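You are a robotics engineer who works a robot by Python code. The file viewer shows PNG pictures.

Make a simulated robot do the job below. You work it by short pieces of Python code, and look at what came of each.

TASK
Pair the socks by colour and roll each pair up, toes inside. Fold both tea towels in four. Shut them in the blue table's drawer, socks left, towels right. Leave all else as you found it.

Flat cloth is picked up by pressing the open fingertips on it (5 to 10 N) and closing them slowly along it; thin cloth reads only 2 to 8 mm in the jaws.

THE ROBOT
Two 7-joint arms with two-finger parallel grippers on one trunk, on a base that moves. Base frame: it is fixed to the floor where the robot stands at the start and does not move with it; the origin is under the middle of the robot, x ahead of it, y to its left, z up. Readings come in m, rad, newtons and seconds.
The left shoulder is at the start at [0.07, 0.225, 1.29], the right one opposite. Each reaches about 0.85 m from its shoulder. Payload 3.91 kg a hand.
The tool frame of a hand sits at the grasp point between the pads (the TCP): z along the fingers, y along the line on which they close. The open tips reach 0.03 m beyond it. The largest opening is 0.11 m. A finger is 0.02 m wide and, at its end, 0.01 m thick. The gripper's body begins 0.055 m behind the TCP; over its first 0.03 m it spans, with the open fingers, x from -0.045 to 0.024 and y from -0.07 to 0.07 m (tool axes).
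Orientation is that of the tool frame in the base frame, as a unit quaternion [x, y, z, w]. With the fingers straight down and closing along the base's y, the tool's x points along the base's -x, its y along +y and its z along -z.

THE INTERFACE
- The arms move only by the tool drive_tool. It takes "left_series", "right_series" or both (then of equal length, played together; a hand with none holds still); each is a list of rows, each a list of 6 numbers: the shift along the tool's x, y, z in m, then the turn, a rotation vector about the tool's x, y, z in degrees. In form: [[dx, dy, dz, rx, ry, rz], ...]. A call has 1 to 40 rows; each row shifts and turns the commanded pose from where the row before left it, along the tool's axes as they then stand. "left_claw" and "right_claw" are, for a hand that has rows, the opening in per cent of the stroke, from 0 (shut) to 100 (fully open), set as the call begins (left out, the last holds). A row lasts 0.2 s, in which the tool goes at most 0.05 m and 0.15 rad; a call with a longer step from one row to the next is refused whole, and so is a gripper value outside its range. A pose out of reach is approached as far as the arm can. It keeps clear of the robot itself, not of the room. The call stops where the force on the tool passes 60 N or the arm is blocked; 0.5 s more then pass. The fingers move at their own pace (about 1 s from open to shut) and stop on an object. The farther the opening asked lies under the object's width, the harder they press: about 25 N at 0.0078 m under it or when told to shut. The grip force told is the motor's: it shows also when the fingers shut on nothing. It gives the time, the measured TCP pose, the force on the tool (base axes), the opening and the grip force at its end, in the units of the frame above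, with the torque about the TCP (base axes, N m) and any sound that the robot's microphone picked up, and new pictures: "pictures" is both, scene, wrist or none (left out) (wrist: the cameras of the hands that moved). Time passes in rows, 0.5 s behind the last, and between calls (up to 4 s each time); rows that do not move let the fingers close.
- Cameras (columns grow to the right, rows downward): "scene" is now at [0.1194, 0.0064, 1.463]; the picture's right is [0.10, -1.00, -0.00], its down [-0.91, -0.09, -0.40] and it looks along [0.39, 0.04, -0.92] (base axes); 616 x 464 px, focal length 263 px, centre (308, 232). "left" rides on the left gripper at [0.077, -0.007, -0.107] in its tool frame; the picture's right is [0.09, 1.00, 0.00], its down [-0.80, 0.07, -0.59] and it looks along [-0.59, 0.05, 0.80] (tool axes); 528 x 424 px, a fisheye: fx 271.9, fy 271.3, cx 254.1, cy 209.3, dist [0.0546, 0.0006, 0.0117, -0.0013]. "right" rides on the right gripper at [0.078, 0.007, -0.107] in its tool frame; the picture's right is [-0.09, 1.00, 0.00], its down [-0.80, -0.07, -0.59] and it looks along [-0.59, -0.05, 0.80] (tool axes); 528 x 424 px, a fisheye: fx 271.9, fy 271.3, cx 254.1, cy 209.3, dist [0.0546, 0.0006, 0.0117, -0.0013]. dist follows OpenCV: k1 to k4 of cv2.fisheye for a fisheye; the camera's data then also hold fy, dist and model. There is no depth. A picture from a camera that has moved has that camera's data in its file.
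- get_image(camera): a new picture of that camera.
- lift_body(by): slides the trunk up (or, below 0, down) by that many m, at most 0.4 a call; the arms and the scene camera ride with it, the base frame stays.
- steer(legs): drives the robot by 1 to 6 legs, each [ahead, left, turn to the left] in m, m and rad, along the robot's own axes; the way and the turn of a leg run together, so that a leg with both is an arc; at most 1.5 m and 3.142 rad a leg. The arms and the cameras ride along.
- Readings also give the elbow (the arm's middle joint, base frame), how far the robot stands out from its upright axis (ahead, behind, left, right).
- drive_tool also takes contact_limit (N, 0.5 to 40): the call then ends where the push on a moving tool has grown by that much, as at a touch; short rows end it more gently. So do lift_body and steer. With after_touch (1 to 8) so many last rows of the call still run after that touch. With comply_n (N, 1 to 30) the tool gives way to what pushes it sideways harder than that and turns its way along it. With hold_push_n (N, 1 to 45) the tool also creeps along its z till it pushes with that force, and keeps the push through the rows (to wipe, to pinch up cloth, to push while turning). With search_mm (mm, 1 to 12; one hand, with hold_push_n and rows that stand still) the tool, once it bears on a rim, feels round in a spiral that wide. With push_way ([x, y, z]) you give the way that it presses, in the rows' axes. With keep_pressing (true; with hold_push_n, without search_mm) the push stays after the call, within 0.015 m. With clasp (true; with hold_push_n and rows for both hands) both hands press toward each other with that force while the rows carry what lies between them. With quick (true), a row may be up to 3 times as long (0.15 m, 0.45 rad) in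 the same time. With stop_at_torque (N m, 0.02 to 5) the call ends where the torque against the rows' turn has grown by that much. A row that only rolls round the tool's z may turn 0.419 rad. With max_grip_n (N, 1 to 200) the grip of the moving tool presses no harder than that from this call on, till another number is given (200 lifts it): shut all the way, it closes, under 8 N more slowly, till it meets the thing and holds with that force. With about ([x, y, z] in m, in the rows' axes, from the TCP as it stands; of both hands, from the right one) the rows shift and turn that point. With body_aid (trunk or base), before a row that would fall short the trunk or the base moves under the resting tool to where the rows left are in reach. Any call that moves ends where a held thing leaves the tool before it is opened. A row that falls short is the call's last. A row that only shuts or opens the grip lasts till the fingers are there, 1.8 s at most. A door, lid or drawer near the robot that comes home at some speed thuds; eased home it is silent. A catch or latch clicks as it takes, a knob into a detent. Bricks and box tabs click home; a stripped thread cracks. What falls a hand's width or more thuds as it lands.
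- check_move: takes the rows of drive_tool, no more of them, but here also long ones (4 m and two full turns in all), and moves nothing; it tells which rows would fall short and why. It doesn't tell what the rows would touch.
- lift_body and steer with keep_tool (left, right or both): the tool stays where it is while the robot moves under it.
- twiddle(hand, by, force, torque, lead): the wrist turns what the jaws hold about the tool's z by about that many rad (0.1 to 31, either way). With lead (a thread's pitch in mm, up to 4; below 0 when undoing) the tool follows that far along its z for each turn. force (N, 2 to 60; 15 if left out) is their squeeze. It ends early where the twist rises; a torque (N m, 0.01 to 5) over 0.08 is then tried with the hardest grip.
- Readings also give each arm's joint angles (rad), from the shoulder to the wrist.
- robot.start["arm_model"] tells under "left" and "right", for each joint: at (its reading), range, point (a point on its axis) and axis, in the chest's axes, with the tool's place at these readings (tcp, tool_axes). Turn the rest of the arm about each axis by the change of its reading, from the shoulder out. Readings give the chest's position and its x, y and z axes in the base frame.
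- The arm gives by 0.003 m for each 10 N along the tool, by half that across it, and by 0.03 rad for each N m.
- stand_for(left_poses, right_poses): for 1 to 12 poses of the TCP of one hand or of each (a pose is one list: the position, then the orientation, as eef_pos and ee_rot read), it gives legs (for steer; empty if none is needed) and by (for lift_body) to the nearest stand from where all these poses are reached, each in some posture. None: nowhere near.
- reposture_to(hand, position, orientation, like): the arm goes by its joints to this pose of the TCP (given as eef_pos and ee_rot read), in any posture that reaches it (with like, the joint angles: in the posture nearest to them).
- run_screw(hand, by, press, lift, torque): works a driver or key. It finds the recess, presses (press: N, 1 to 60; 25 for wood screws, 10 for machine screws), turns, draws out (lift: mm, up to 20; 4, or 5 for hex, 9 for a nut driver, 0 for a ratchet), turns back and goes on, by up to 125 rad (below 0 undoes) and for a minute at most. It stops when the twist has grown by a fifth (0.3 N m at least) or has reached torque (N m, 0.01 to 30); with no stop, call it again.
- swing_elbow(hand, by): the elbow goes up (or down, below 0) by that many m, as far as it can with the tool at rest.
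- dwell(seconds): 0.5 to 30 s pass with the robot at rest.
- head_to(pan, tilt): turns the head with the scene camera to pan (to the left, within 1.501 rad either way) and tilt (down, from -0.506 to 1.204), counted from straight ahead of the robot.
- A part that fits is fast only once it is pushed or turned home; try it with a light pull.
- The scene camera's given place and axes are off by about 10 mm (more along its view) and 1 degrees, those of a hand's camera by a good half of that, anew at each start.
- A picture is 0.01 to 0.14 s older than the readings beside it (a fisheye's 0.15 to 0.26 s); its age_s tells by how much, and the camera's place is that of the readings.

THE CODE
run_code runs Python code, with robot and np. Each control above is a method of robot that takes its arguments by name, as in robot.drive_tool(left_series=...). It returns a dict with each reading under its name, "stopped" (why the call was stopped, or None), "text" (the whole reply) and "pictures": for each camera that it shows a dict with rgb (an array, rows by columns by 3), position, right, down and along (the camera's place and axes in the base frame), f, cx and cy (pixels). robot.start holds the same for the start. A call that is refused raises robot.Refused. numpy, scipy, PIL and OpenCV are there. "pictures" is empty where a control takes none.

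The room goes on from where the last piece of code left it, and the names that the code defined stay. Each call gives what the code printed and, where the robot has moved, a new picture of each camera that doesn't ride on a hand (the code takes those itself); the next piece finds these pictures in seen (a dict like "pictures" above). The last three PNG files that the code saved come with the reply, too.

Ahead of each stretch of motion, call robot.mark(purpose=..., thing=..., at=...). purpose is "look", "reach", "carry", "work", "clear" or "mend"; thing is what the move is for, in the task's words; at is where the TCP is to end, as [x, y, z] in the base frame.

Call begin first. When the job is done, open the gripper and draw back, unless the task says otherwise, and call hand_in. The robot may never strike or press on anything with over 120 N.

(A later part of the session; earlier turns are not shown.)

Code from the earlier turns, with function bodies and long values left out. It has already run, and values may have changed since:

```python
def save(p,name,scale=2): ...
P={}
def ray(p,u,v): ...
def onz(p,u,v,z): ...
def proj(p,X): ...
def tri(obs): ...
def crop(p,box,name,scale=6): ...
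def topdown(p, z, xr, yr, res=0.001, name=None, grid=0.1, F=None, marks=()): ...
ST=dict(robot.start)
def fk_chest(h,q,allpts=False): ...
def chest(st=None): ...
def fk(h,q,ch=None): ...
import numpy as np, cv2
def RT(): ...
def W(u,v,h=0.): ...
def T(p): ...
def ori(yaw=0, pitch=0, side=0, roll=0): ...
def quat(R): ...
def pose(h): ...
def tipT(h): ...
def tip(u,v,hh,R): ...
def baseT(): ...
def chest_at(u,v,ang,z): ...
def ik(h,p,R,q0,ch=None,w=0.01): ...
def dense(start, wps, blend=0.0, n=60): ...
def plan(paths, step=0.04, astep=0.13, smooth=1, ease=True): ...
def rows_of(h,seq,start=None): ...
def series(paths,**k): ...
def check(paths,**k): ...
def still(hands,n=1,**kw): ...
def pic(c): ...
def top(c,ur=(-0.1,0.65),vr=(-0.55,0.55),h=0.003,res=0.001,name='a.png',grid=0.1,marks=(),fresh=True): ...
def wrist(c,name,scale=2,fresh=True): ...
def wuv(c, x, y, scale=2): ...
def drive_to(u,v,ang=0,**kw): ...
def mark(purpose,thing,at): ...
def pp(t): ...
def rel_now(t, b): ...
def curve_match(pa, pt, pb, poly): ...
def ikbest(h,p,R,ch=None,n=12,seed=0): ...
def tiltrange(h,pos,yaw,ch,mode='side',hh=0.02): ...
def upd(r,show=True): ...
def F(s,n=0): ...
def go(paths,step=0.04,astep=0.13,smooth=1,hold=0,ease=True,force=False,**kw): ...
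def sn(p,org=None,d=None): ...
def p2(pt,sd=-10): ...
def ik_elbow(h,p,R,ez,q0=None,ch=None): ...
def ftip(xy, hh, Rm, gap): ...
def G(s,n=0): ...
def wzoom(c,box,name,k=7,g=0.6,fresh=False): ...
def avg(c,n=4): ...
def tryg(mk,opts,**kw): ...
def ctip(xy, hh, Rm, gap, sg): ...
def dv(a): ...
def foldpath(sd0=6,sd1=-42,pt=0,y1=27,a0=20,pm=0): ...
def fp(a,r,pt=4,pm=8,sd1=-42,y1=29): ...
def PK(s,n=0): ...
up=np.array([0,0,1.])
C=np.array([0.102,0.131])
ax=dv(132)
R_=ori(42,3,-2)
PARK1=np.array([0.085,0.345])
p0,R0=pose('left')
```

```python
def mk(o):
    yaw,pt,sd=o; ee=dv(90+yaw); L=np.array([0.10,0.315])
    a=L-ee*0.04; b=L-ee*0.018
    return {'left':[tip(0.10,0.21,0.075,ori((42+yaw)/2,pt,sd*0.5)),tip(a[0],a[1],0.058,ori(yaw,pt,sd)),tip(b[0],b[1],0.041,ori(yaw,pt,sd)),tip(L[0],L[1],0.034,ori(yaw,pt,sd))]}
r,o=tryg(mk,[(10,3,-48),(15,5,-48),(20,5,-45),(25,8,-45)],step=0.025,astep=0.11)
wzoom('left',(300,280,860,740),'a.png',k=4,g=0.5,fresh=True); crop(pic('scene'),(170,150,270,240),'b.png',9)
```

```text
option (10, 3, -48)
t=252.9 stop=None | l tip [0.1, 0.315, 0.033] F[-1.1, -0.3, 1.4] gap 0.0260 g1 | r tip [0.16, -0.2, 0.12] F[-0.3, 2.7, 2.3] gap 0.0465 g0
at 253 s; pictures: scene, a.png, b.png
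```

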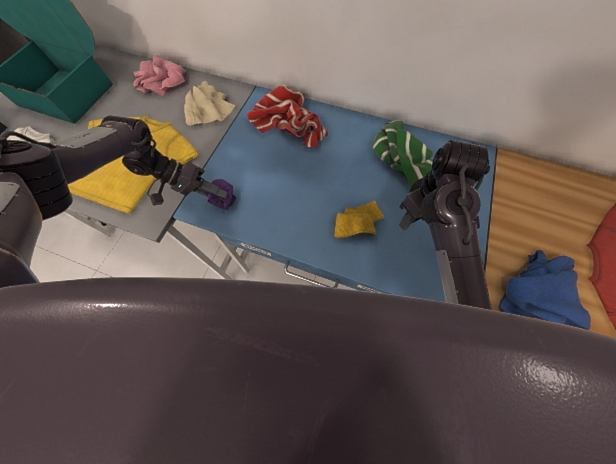

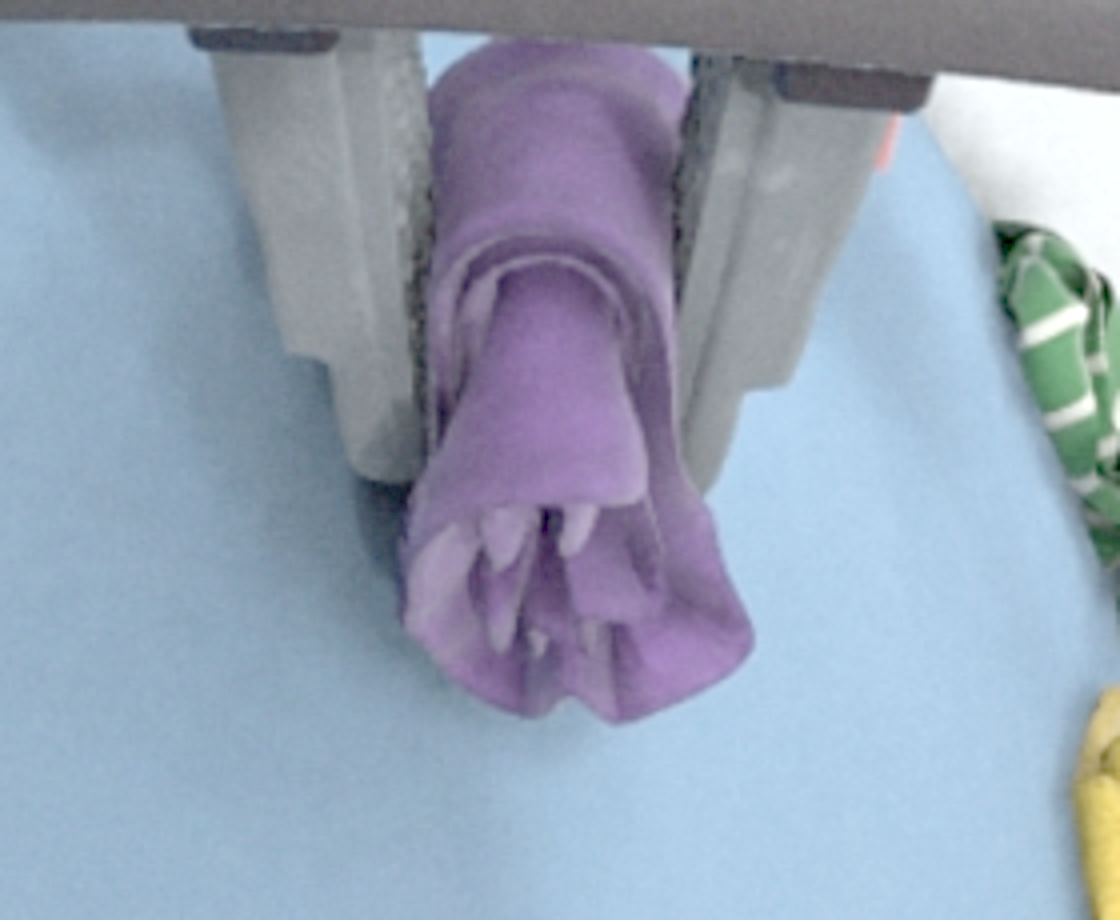

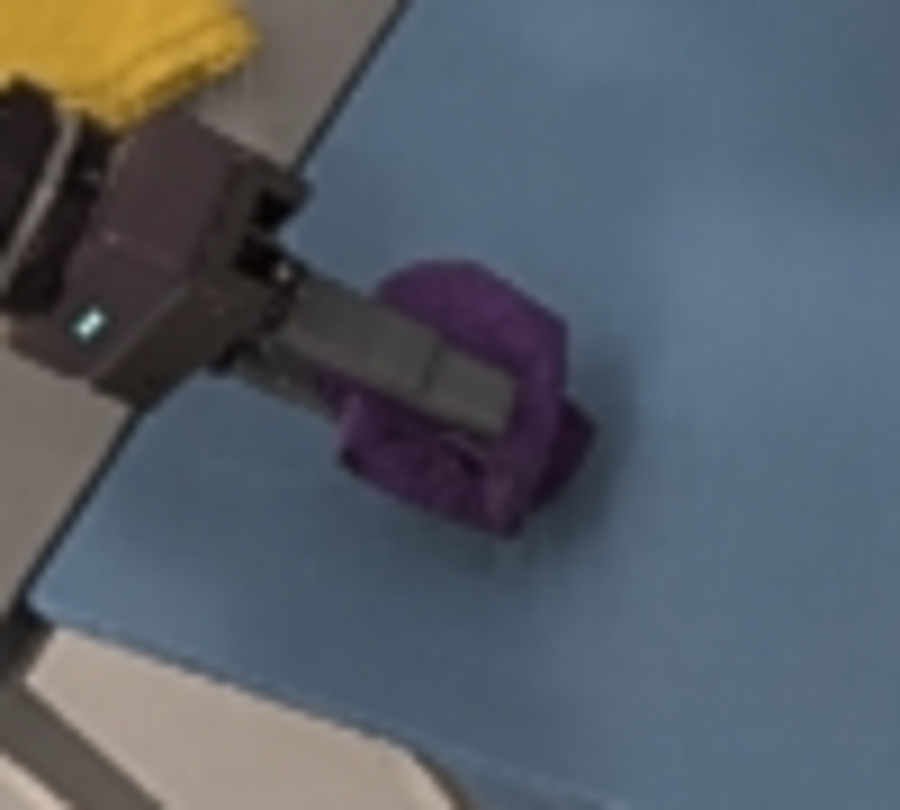

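```python
p0,R0=pose('left'); q=T(p0+R0[:,2]*0.03+R0[:,1]*0.013); print(q)
r=go({'left':[ctip(q[:2],0.023,ori(10,3,-30),0.028,1),ctip(q[:2],0.021,ori(10,3,-12),0.03,1)]},step=0.02,astep=0.12)
mark('clear','purple socks (roll)',W(q[0],q[1]-0.03,0.13))
r=go({'left':[ctip(q[:2]+dv(100)*0.004,0.021,ori(10,3,-10),0.09,1)]},step=0.007,left_claw=82,hold=1)
wzoom('left',(300,280,860,740),'a.png',k=4,g=0.5,fresh=True)
```

```text
[0.0987 0.3237 0.0235]
t=255.3 stop=None | l tip [0.101, 0.31, 0.024] F[0.4, 0.6, -0.4] gap 0.0260 g1 | r tip [0.16, -0.2, 0.12] F[-0.1, 1.9, 1.4] gap 0.0465 g0
t=257.0 stop=None | l tip [0.105, 0.284, 0.028] F[-2.2, 1.5, 0.1] gap 0.0902 g0 | r tip [0.16, -0.2, 0.12] F[-0.1, 1.9, 1.4] gap 0.0465 g0
at 258 s; pictures: scene, a.png
```

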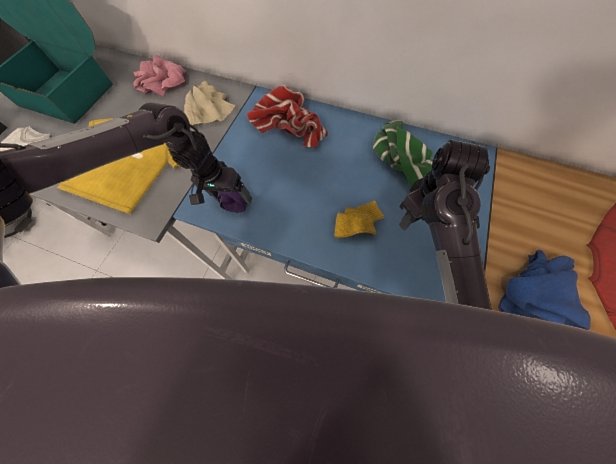

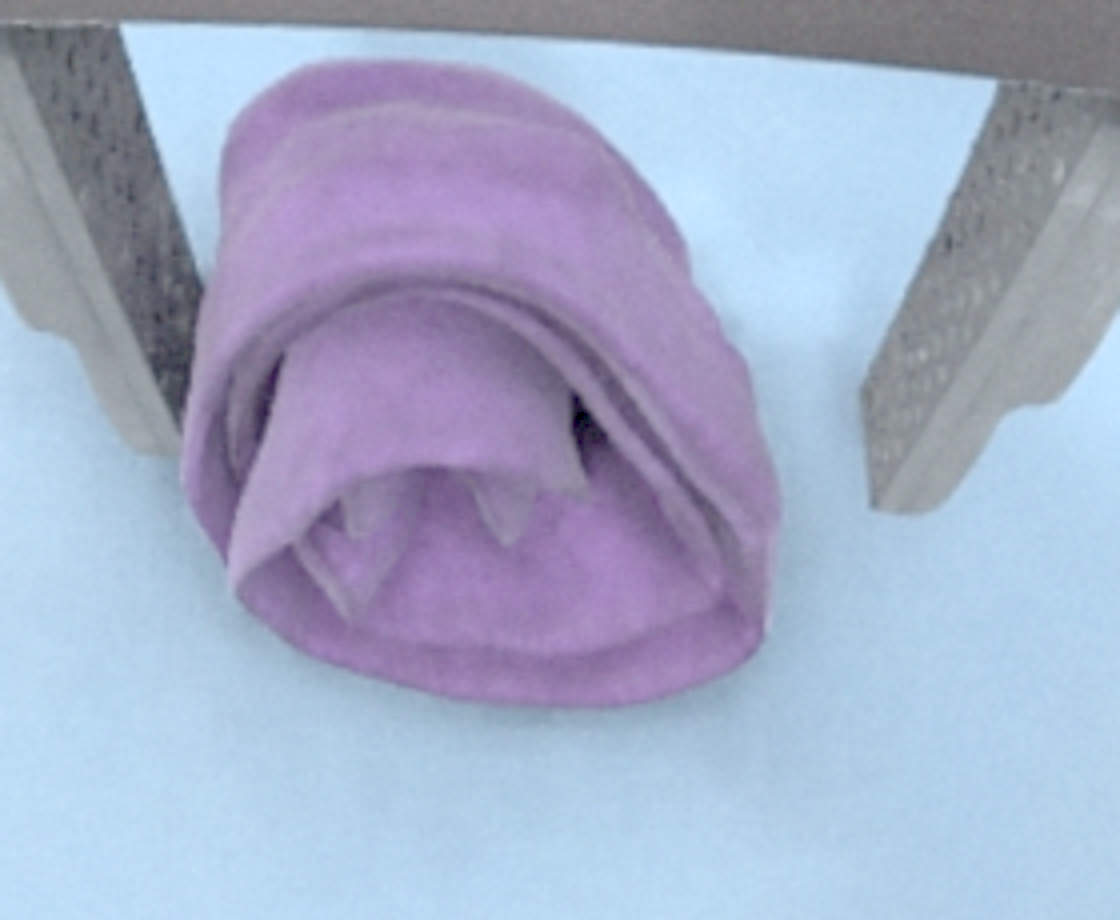

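```python
p0,R0=pose('left'); ee=W(*dv(100))-W(0,0)
r=go({'left':[(p0+ee*0.009+up*0.003,R0),(p0+ee*0.014+up*0.04,R0),(p0+ee*0.01+up*0.085,ori(14,5,-6))]},step=0.025,left_claw=100)
avg('scene',4); avg('left',2)
wzoom('left',(300,400,860,840),'a.png',k=4,g=0.5); top('scene',(0.0,0.30),(-0.2,0.42),0.025,0.0005,name='b.png',grid=0.02,fresh=False)
```

```text
t=261.5 stop=None | l tip [0.104, 0.296, 0.113] F[-0.8, 2.7, 0.3] gap 0.1100 g0 | r tip [0.16, -0.2, 0.12] F[0.6, 2.2, 1.3] gap 0.0465 g0
at 261 s; pictures: scene, a.png, b.png
```

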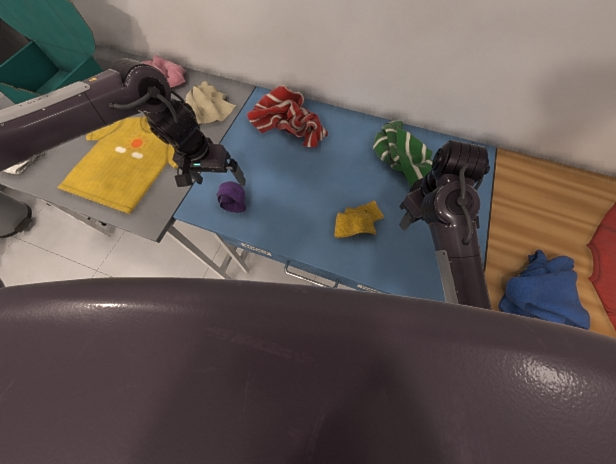

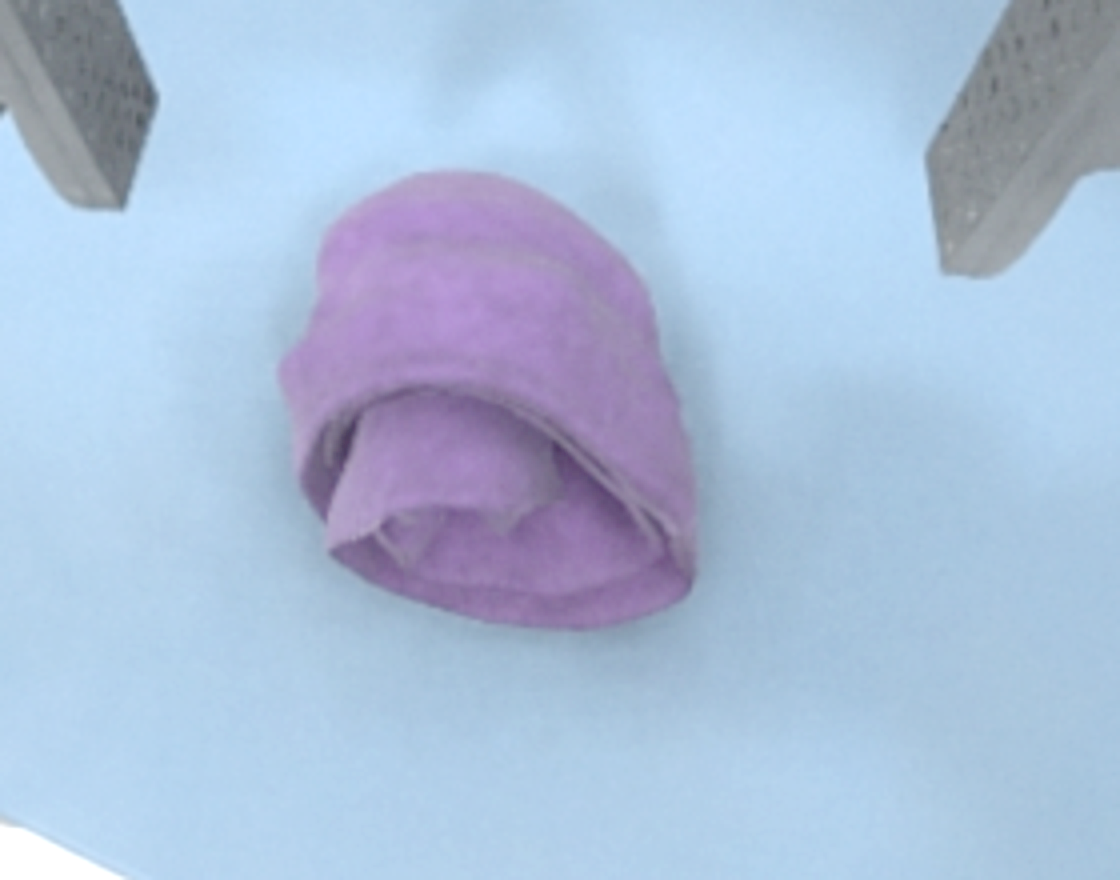

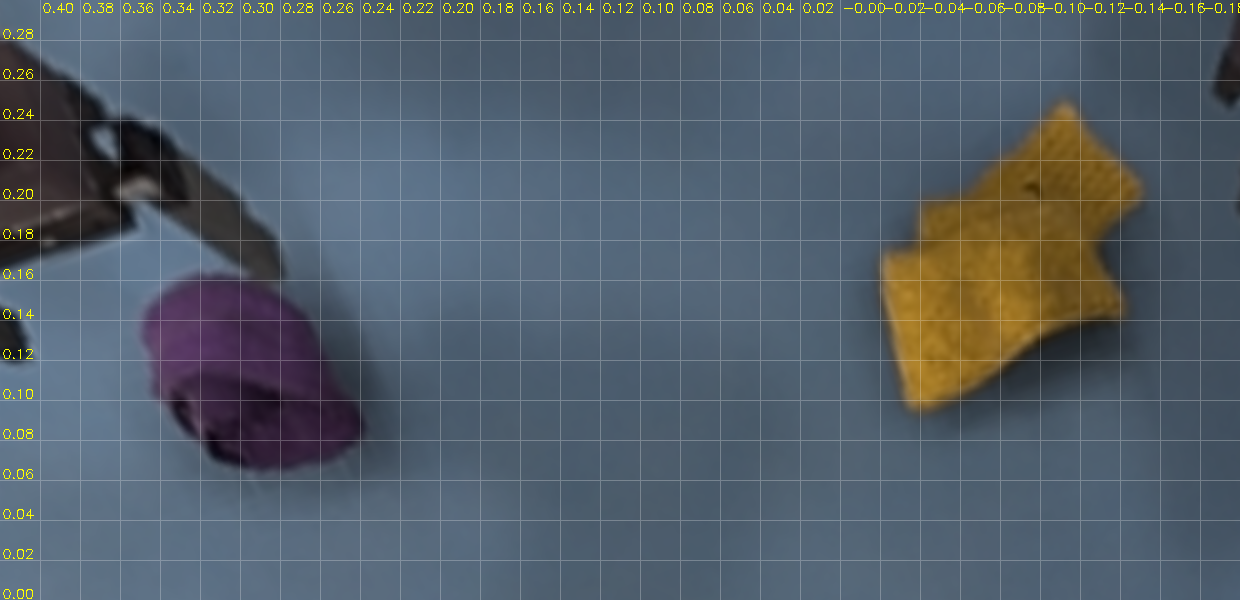

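```python
avg('right',5); avg('scene',6)
wrist('right','a.png',fresh=False)
top('right',(0.06,0.28),(-0.19,0.03),0.022,0.00025,name='b.png',grid=0.02,fresh=False)
top('scene',(0.06,0.28),(-0.19,0.03),0.022,0.00025,name='c.png',grid=0.02,fresh=False)
print(T(P['right']['position']))
```

```text
[ 0.1035 -0.2539  0.257 ]
at 261 s; pictures: a.png, b.png, c.png
```

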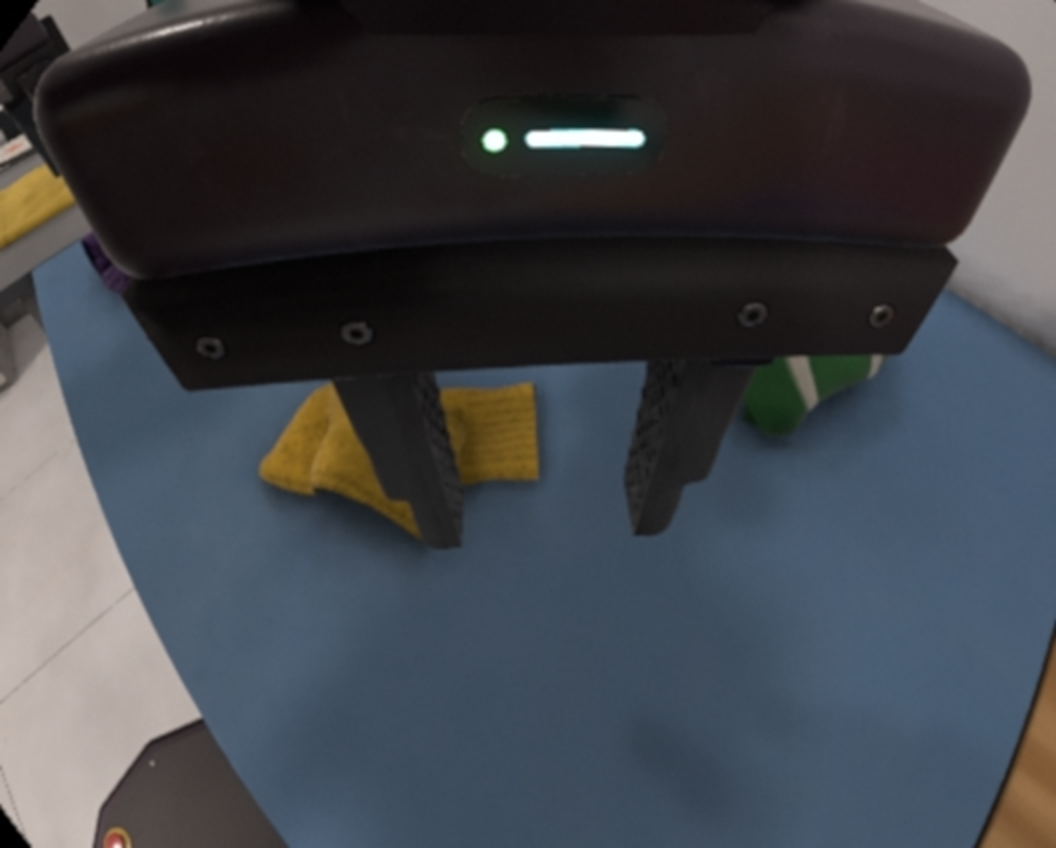

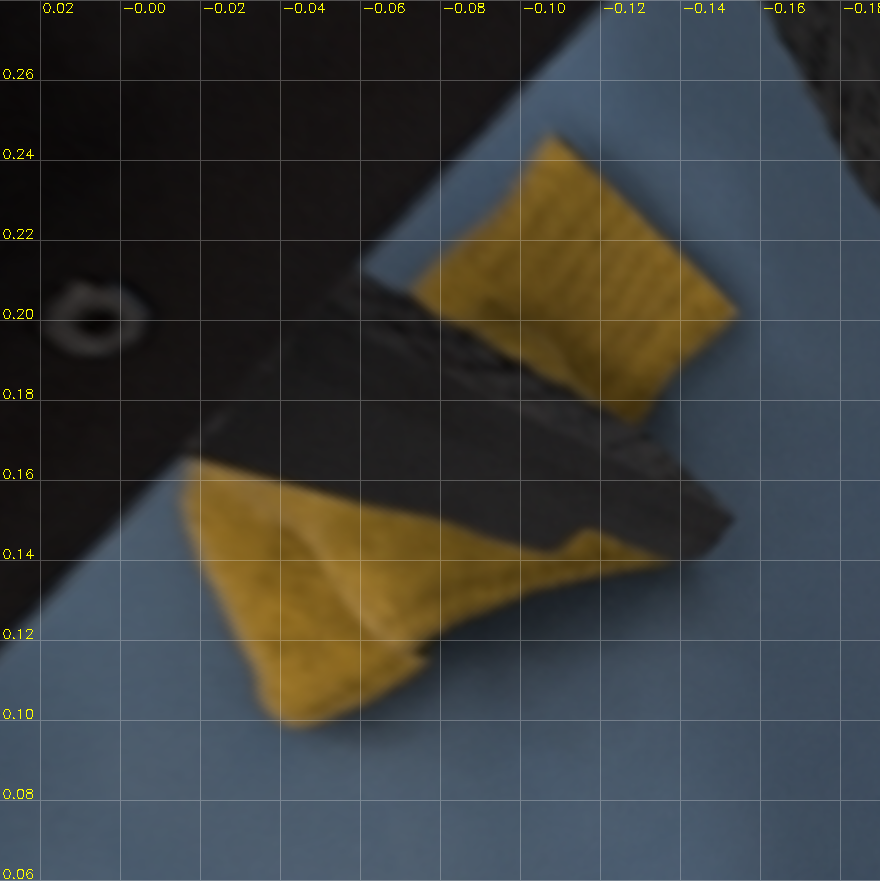

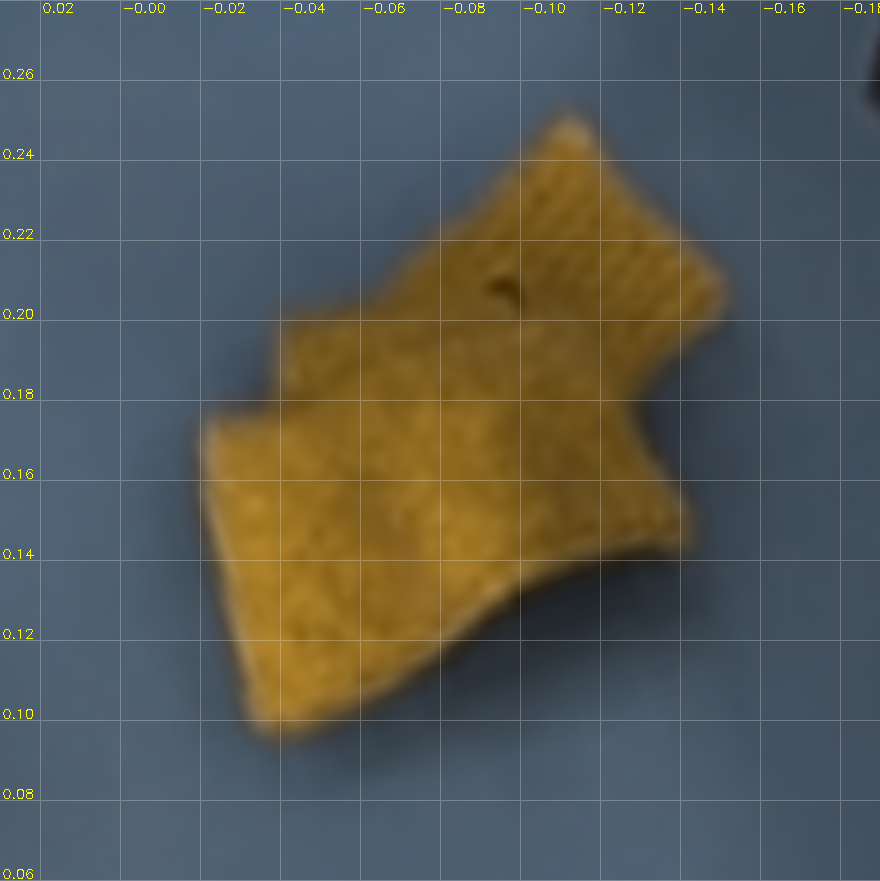

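```python
NO=np.array([0.166,-0.128]); bd=dv(114)
for sd in (12,8):
  for yaw in (24,):
    R_=ori(yaw,0,sd)
    pin=ctip(NO+bd*0.04,0.028,R_,0.05,1)
    hov=ctip(NO+bd*0.04,0.065,R_,0.05,1)
    r=robot.check_move(**series({'left':[tip(0.14,0.1,0.12,ori(20,5,3)),hov,pin],'right':[tip(0.15,-0.36,0.18,ori(20,5,0))]},step=0.045,astep=0.14)); print(sd,r['text'][:400])
print(ST['left_joint angles'],T(ST['left_elbow']),ST['chest position'])
```

```text
Traceback (most recent call last):
  File "code107", line 7, in <module>
    r=robot.check_move(**series({'left':[tip(0.14,0.1,0.12,ori(20,5,3)),hov,pin],'right':[tip(0.15,-0.36,0.18,ori(20,5,0))]},step=0.045,astep=0.14)); print(sd,r['text'][:400])
                         ~~~~~~^^^^^^^^^^^^^^^^^^^^^^^^^^^^^^^^^^^^^^^^^^^^^^^^^^^^^^^^^^^^^^^^^^^^^^^^^^^^^^^^^^^^^^^^^^^^^^^^^^^^^^^^^^^^^^^^^^^^
IndexError: index 2 is out of bounds for axis 0 with size 2
at 261 s; pictures: none, as the robot has not moved
```

```python
for sd in (12,8):
    R_=ori(24,0,sd)
    pin=ctip(NO+bd*0.04,0.028,R_,0.05,1)
    hov=ctip(NO+bd*0.04,0.065,R_,0.05,1)
    rr=tip(0.15,-0.36,0.18,ori(20,5,0))
    r=robot.check_move(**series({'left':[tip(0.14,0.1,0.12,ori(20,5,3)),hov,pin],'right':[rr,rr,rr]},step=0.045,astep=0.14)); print(sd,r['text'][:400])
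print(ST['left_joint angles'],T(ST['left_elbow']),ST['chest position'])
```

```text
12 left hand would fall short: row 10, 11, 12 (row 10: the arm would meet the robot's body; short by 0.025 m and 0.017 rad; no clear posture reaches the last pose from here; it does with the base 0.0 m ahead and -0.1 to the left; it does with the tool turned by [-0.192, -0.192, 0.0] rad about the base axes; with body_aid the robot looks for a place from which the rows are in reach)
right hand would f
8 left hand would fall short: row 10, 11, 12 (row 10: the arm would meet the robot's body; short by 0.009 m and 0.0 rad; no clear posture reaches the last pose from here; it does with the base 0.0 m ahead and -0.1 to the left; it does with the tool turned by [-0.192, -0.192, 0.0] rad about the base axes; with body_aid the robot looks for a place from which the rows are in reach)
right hand would fal
[1.136, 0.979, -1.401, 1.581, -1.243, -0.202, 2.089] [-0.1949  0.4075  0.465 ] [0.219, -0.1436, 1.2888]
at 261 s; pictures: scene
```

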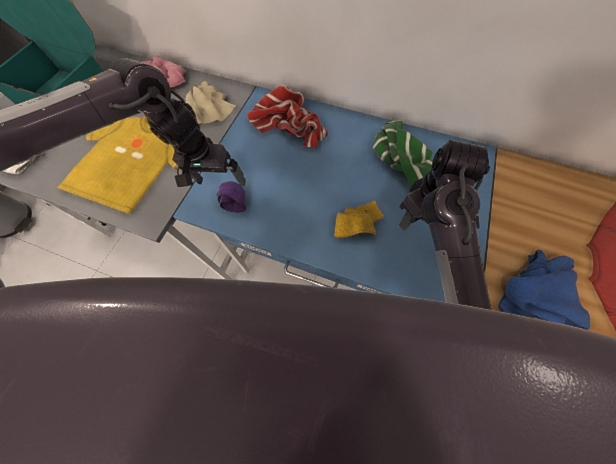

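```python
R_=ori(24,0,11)
b=(-0.3055,-0.235,14.8)
pin=ctip(NO+bd*0.04,0.028,R_,0.052,1); hov=ctip(NO+bd*0.04,0.07,R_,0.052,1)
r=robot.check_move(**series({'left':[rel_now(hov,b),rel_now(pin,b)]},step=0.045,astep=0.14)); print(r['text'][:300])
if 'every row' in r['text']:
    mark('reach','yellow socks (core)',pin[0])
    drive_to(*b); print(baseT())
    r=go({'left':[hov]},left_claw=47)
    avg('left',4)
    wrist('left','a.png',fresh=False); wzoom('left',(280,330,800,760),'b.png',k=4,g=0.6)
    top('left',(0.06,0.28),(-0.19,0.03),0.025,0.00025,name='c.png',grid=0.02,fresh=False); print(T(P['left']['position']))
```

```text
every row is in reach
t=263.4 stop=None | l tip [0.105, 0.163, 0.114] F[1.4, 3.1, -0.8] gap 0.1100 g0 | r tip [0.16, -0.333, 0.12] F[-1.4, 2.9, 0.2] gap 0.0465 g0
base [-0.3115 -0.2326 14.4234]
[-0.3115 -0.2326 14.4234]
t=265.6 stop=None | l tip [0.161, -0.115, 0.065] F[1.2, 3.7, -1.3] gap 0.0707 g0 | r tip [0.16, -0.334, 0.119] F[0.5, 2.3, 0.9] gap 0.0465 g0
[ 0.1043 -0.1792  0.1987]
at 266 s; pictures: scene, a.png, b.png, c.png
```

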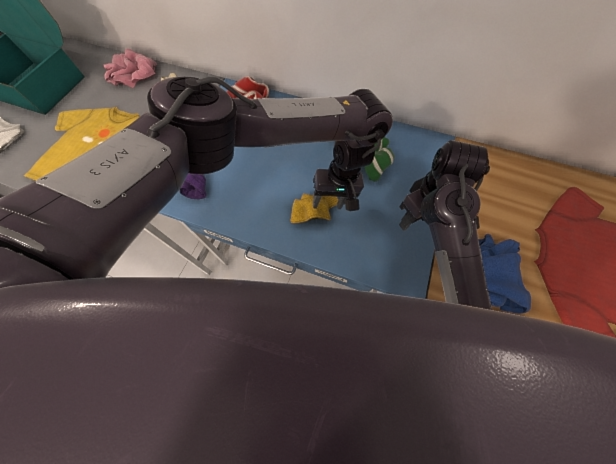

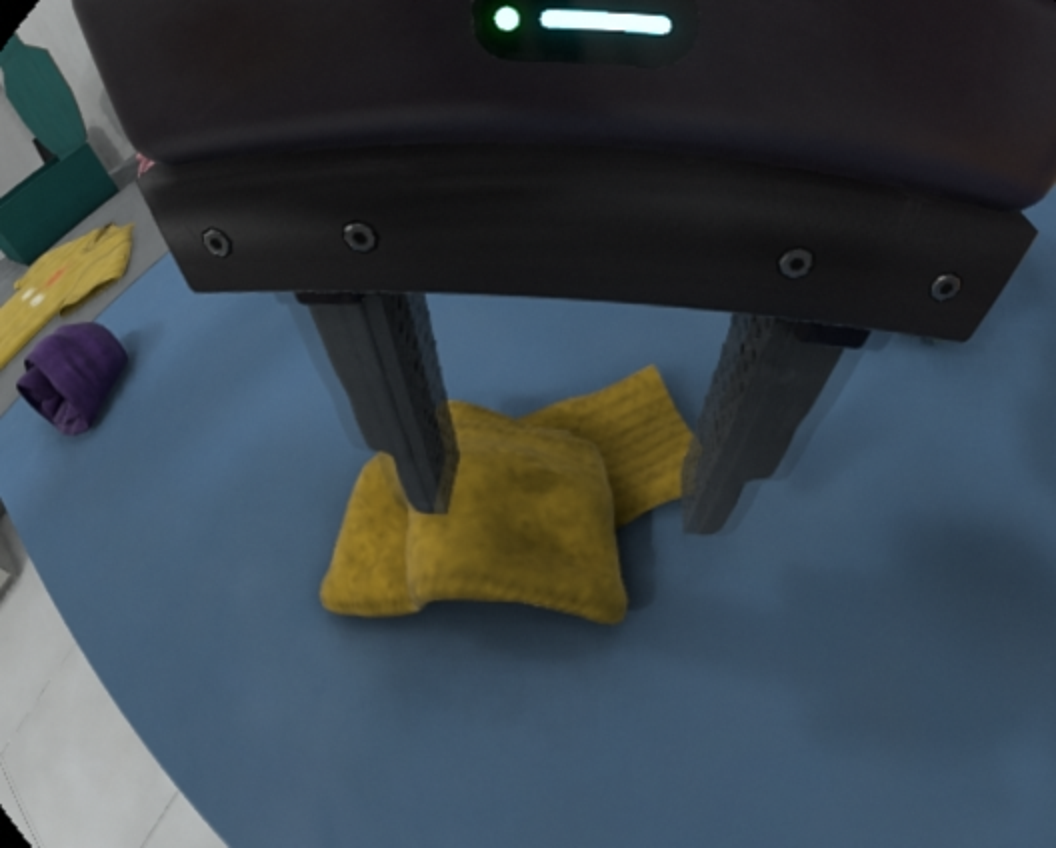

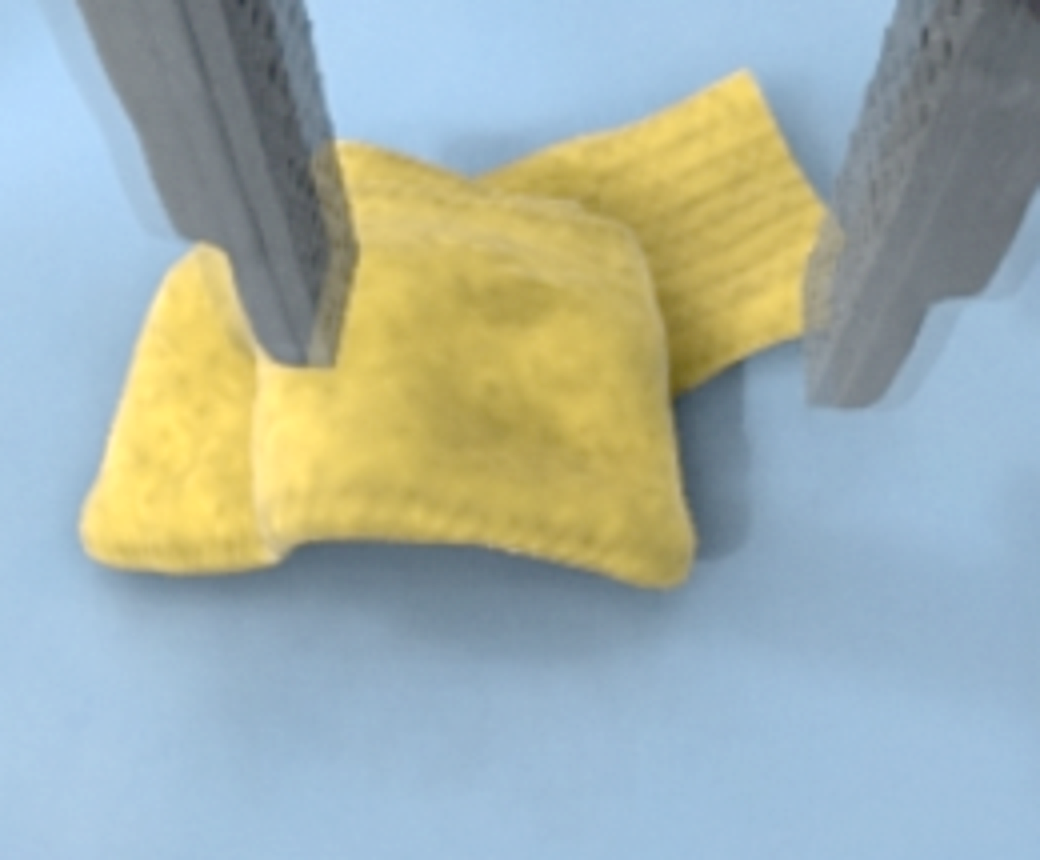

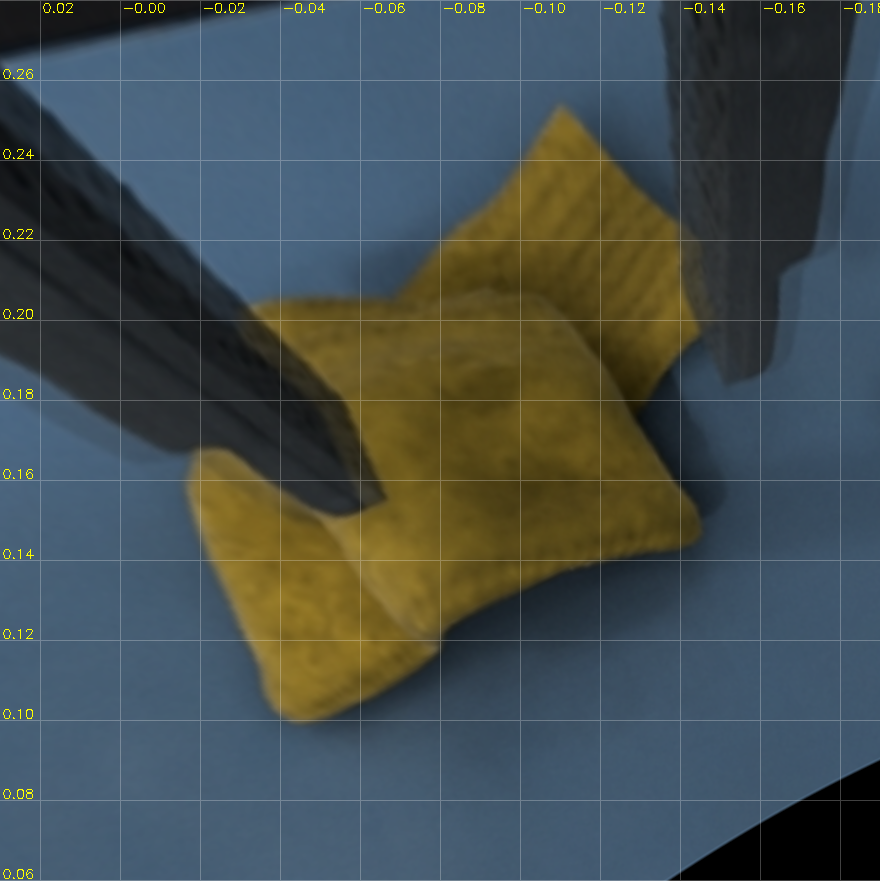

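```python
PA=dict(P['left'])
NO=np.array([0.168,-0.131]); bd=dv(118)
r,o=tryg(lambda sd:{'left':[ctip(NO+bd*0.036,0.05,ori(28,0,sd),0.049,1),ctip(NO+bd*0.036,0.031,ori(28,0,sd),0.049,1)]},[15,13,11],step=0.012,left_claw=44,hold=2)
avg('left',3)
wzoom('left',(240,280,840,740),'a.png',k=4,g=0.7); crop(pic('scene'),(270,160,380,250),'b.png',9)
```

```text
option 15
t=268.8 stop=None | l tip [0.162, -0.119, 0.024] F[0.0, 2.0, -0.8] gap 0.0478 g0 | r tip [0.16, -0.334, 0.119] F[0.2, 2.6, 0.5] gap 0.0465 g0
    {'left_mean force': [-0.87, 2.39, -1.53], 'right_mean force': [-0.43, 2.23, 0.3]}
at 269 s; pictures: scene, a.png, b.png
```

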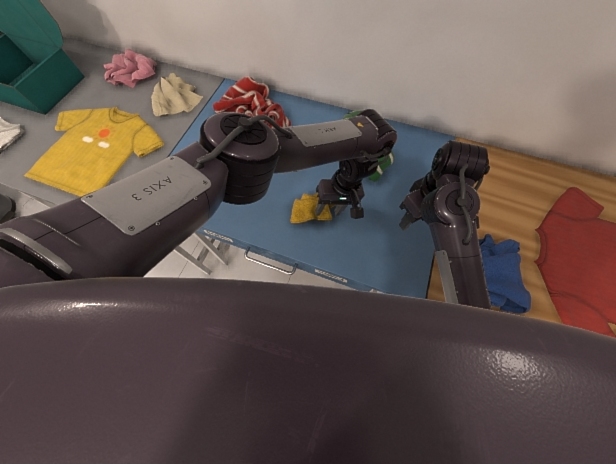

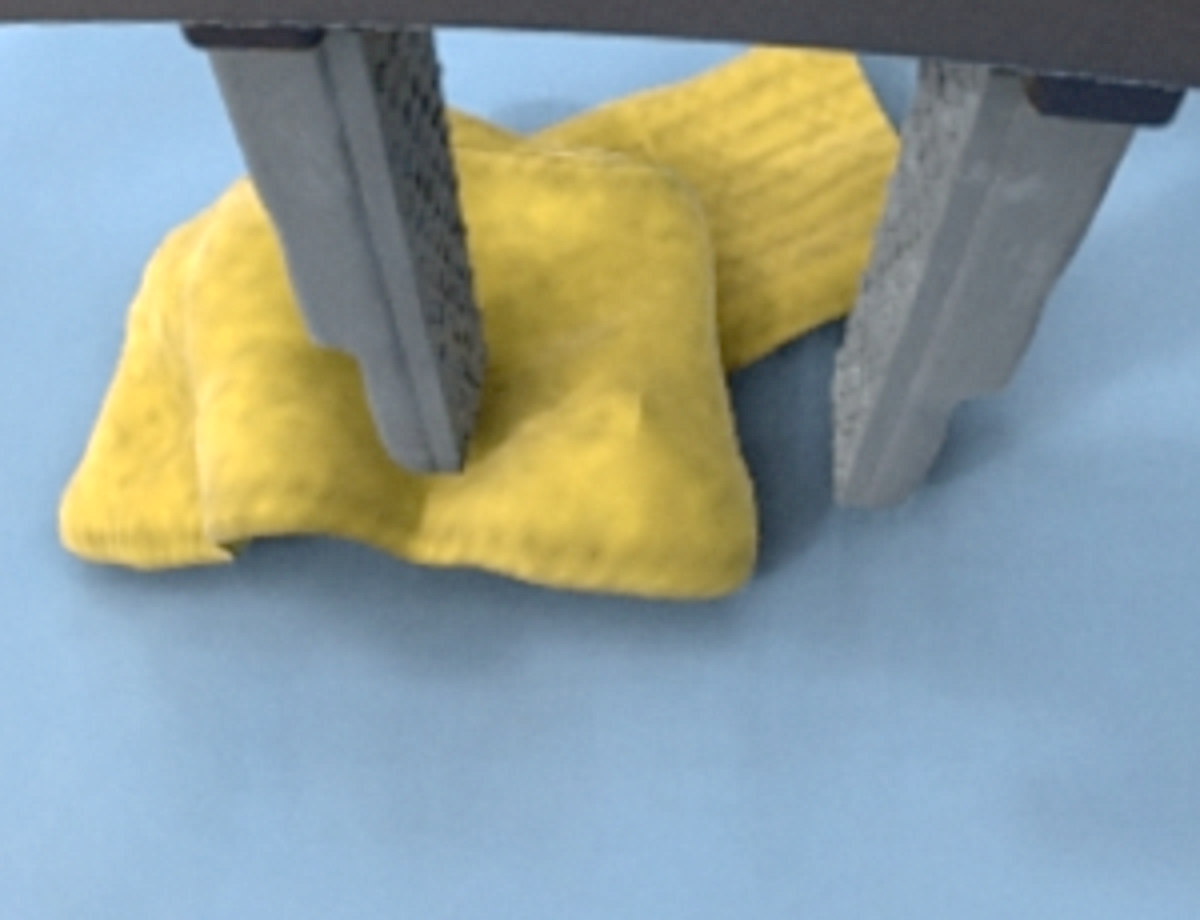

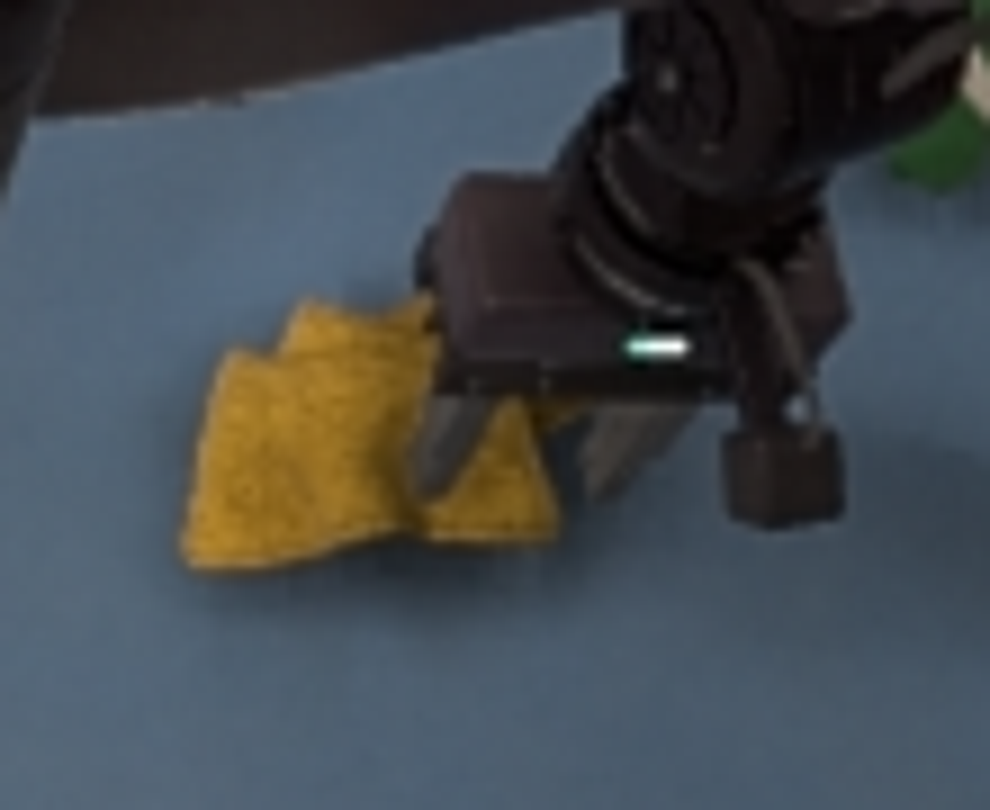

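```python
R_=ori(28,0,15)
r=go({'left':[ctip(NO+bd*0.037,0.0255,R_,0.03,1)]},step=0.004,left_claw=27,hold=1,max_grip_n=18)
wzoom('left',(240,280,840,740),'a.png',k=4,g=0.7,fresh=True)
r=go({'left':[ctip(NO+bd*0.037,0.0245,R_,0.012,1)]},step=0.004,left_claw=0,hold=3,max_grip_n=18)
wzoom('left',(240,280,840,740),'b.png',k=4,g=0.7,fresh=True)
```

```text
t=269.9 stop=None | l tip [0.157, -0.111, 0.022] F[0.9, 1.8, -1.4] gap 0.0289 g0 | r tip [0.16, -0.334, 0.119] F[0.2, 2.5, 0.5] gap 0.0465 g0
t=271.7 stop=None | l tip [0.154, -0.103, 0.023] F[-1.2, 0.7, 0.1] gap 0.0039 g16 | r tip [0.16, -0.334, 0.119] F[0.2, 2.5, 0.5] gap 0.0465 g0
    {'left_mean force': [-1.08, 0.67, -0.26], 'right_mean force': [-0.69, 2.44, 0.49]}
at 272 s; pictures: scene, a.png, b.png
```

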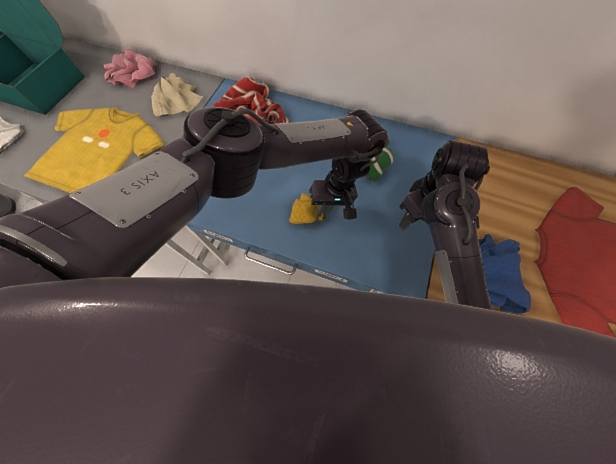

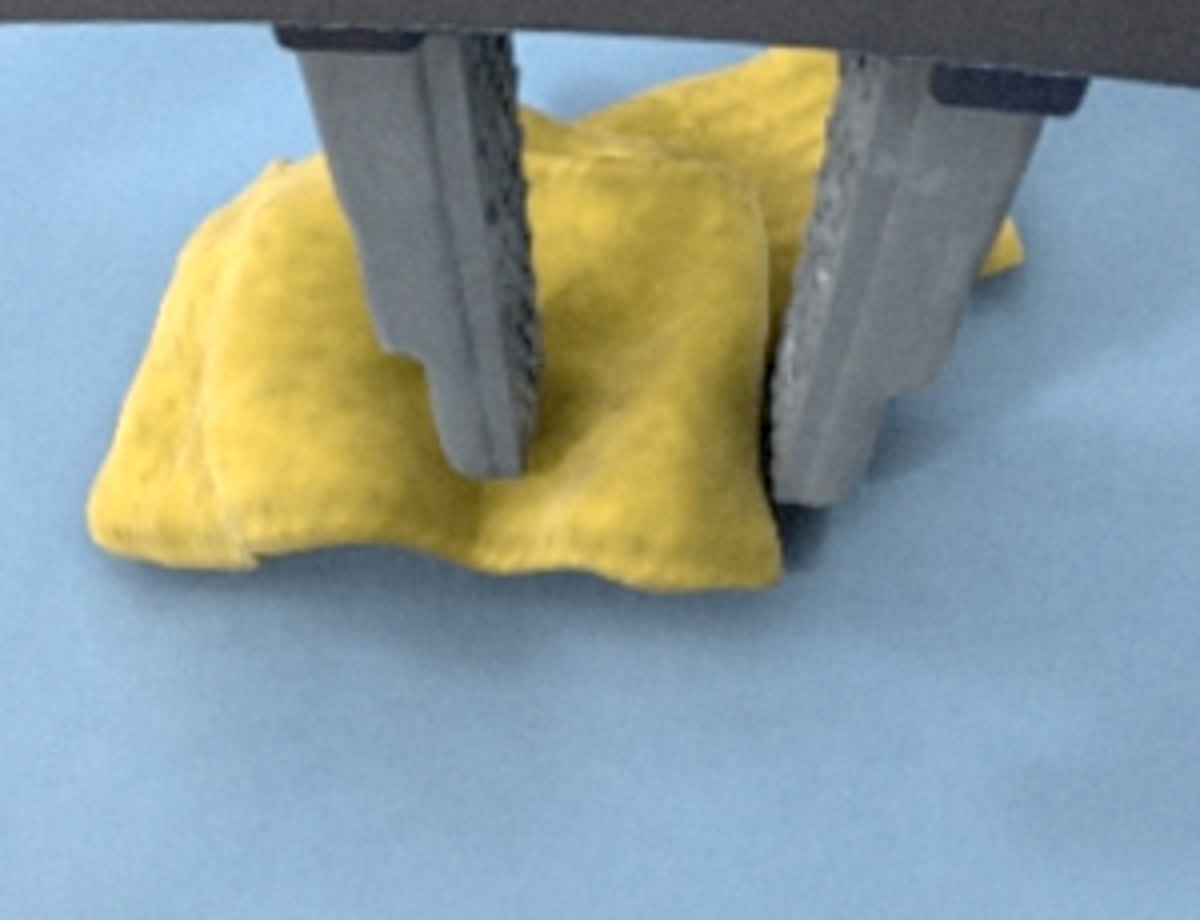

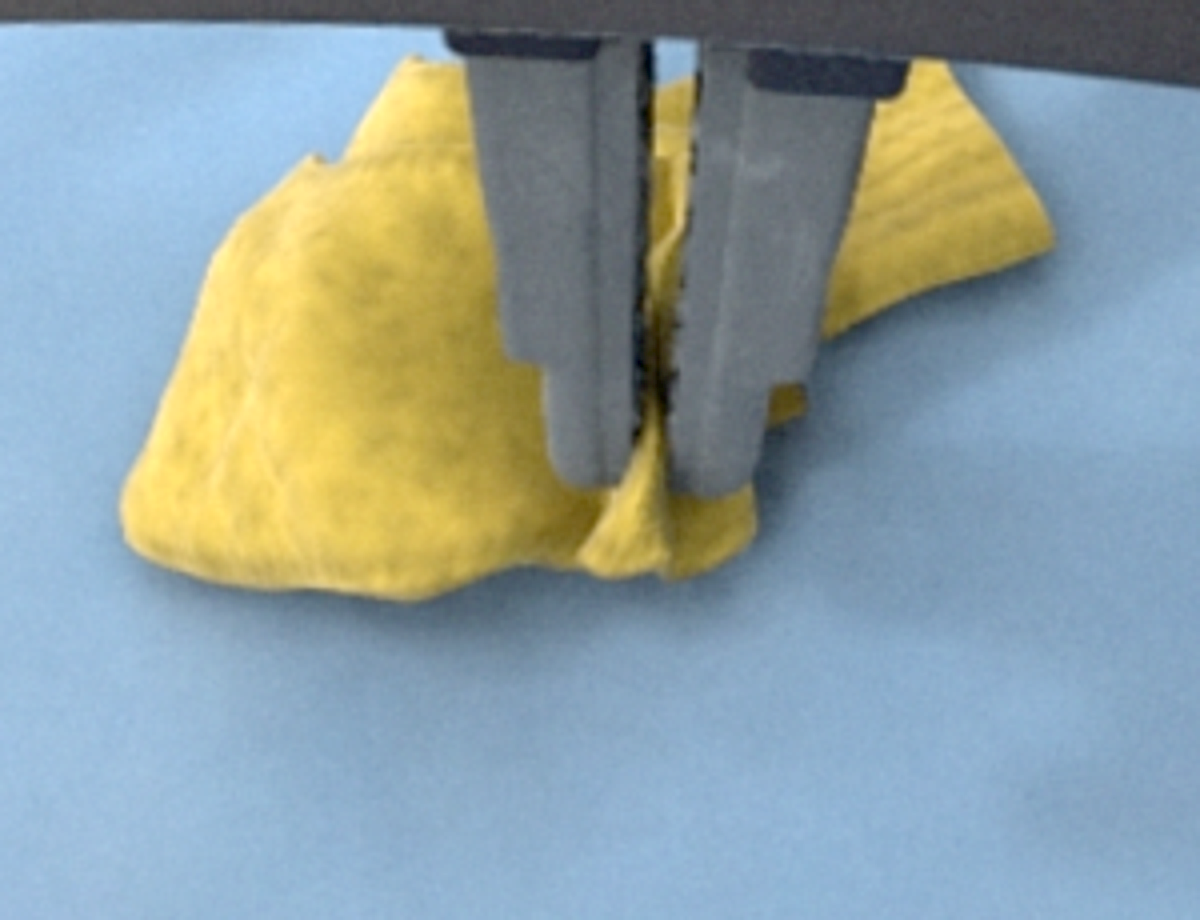

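```python
avg('right',6); avg('left',6); avg('scene',6)
wrist('right','a.png',fresh=False)
wzoom('left',(440,380,740,620),'b.png',k=8,g=0.8); crop(P['scene'],(280,175,350,235),'c.png',14)
```

```text
at 272 s; pictures: a.png, b.png, c.png
```

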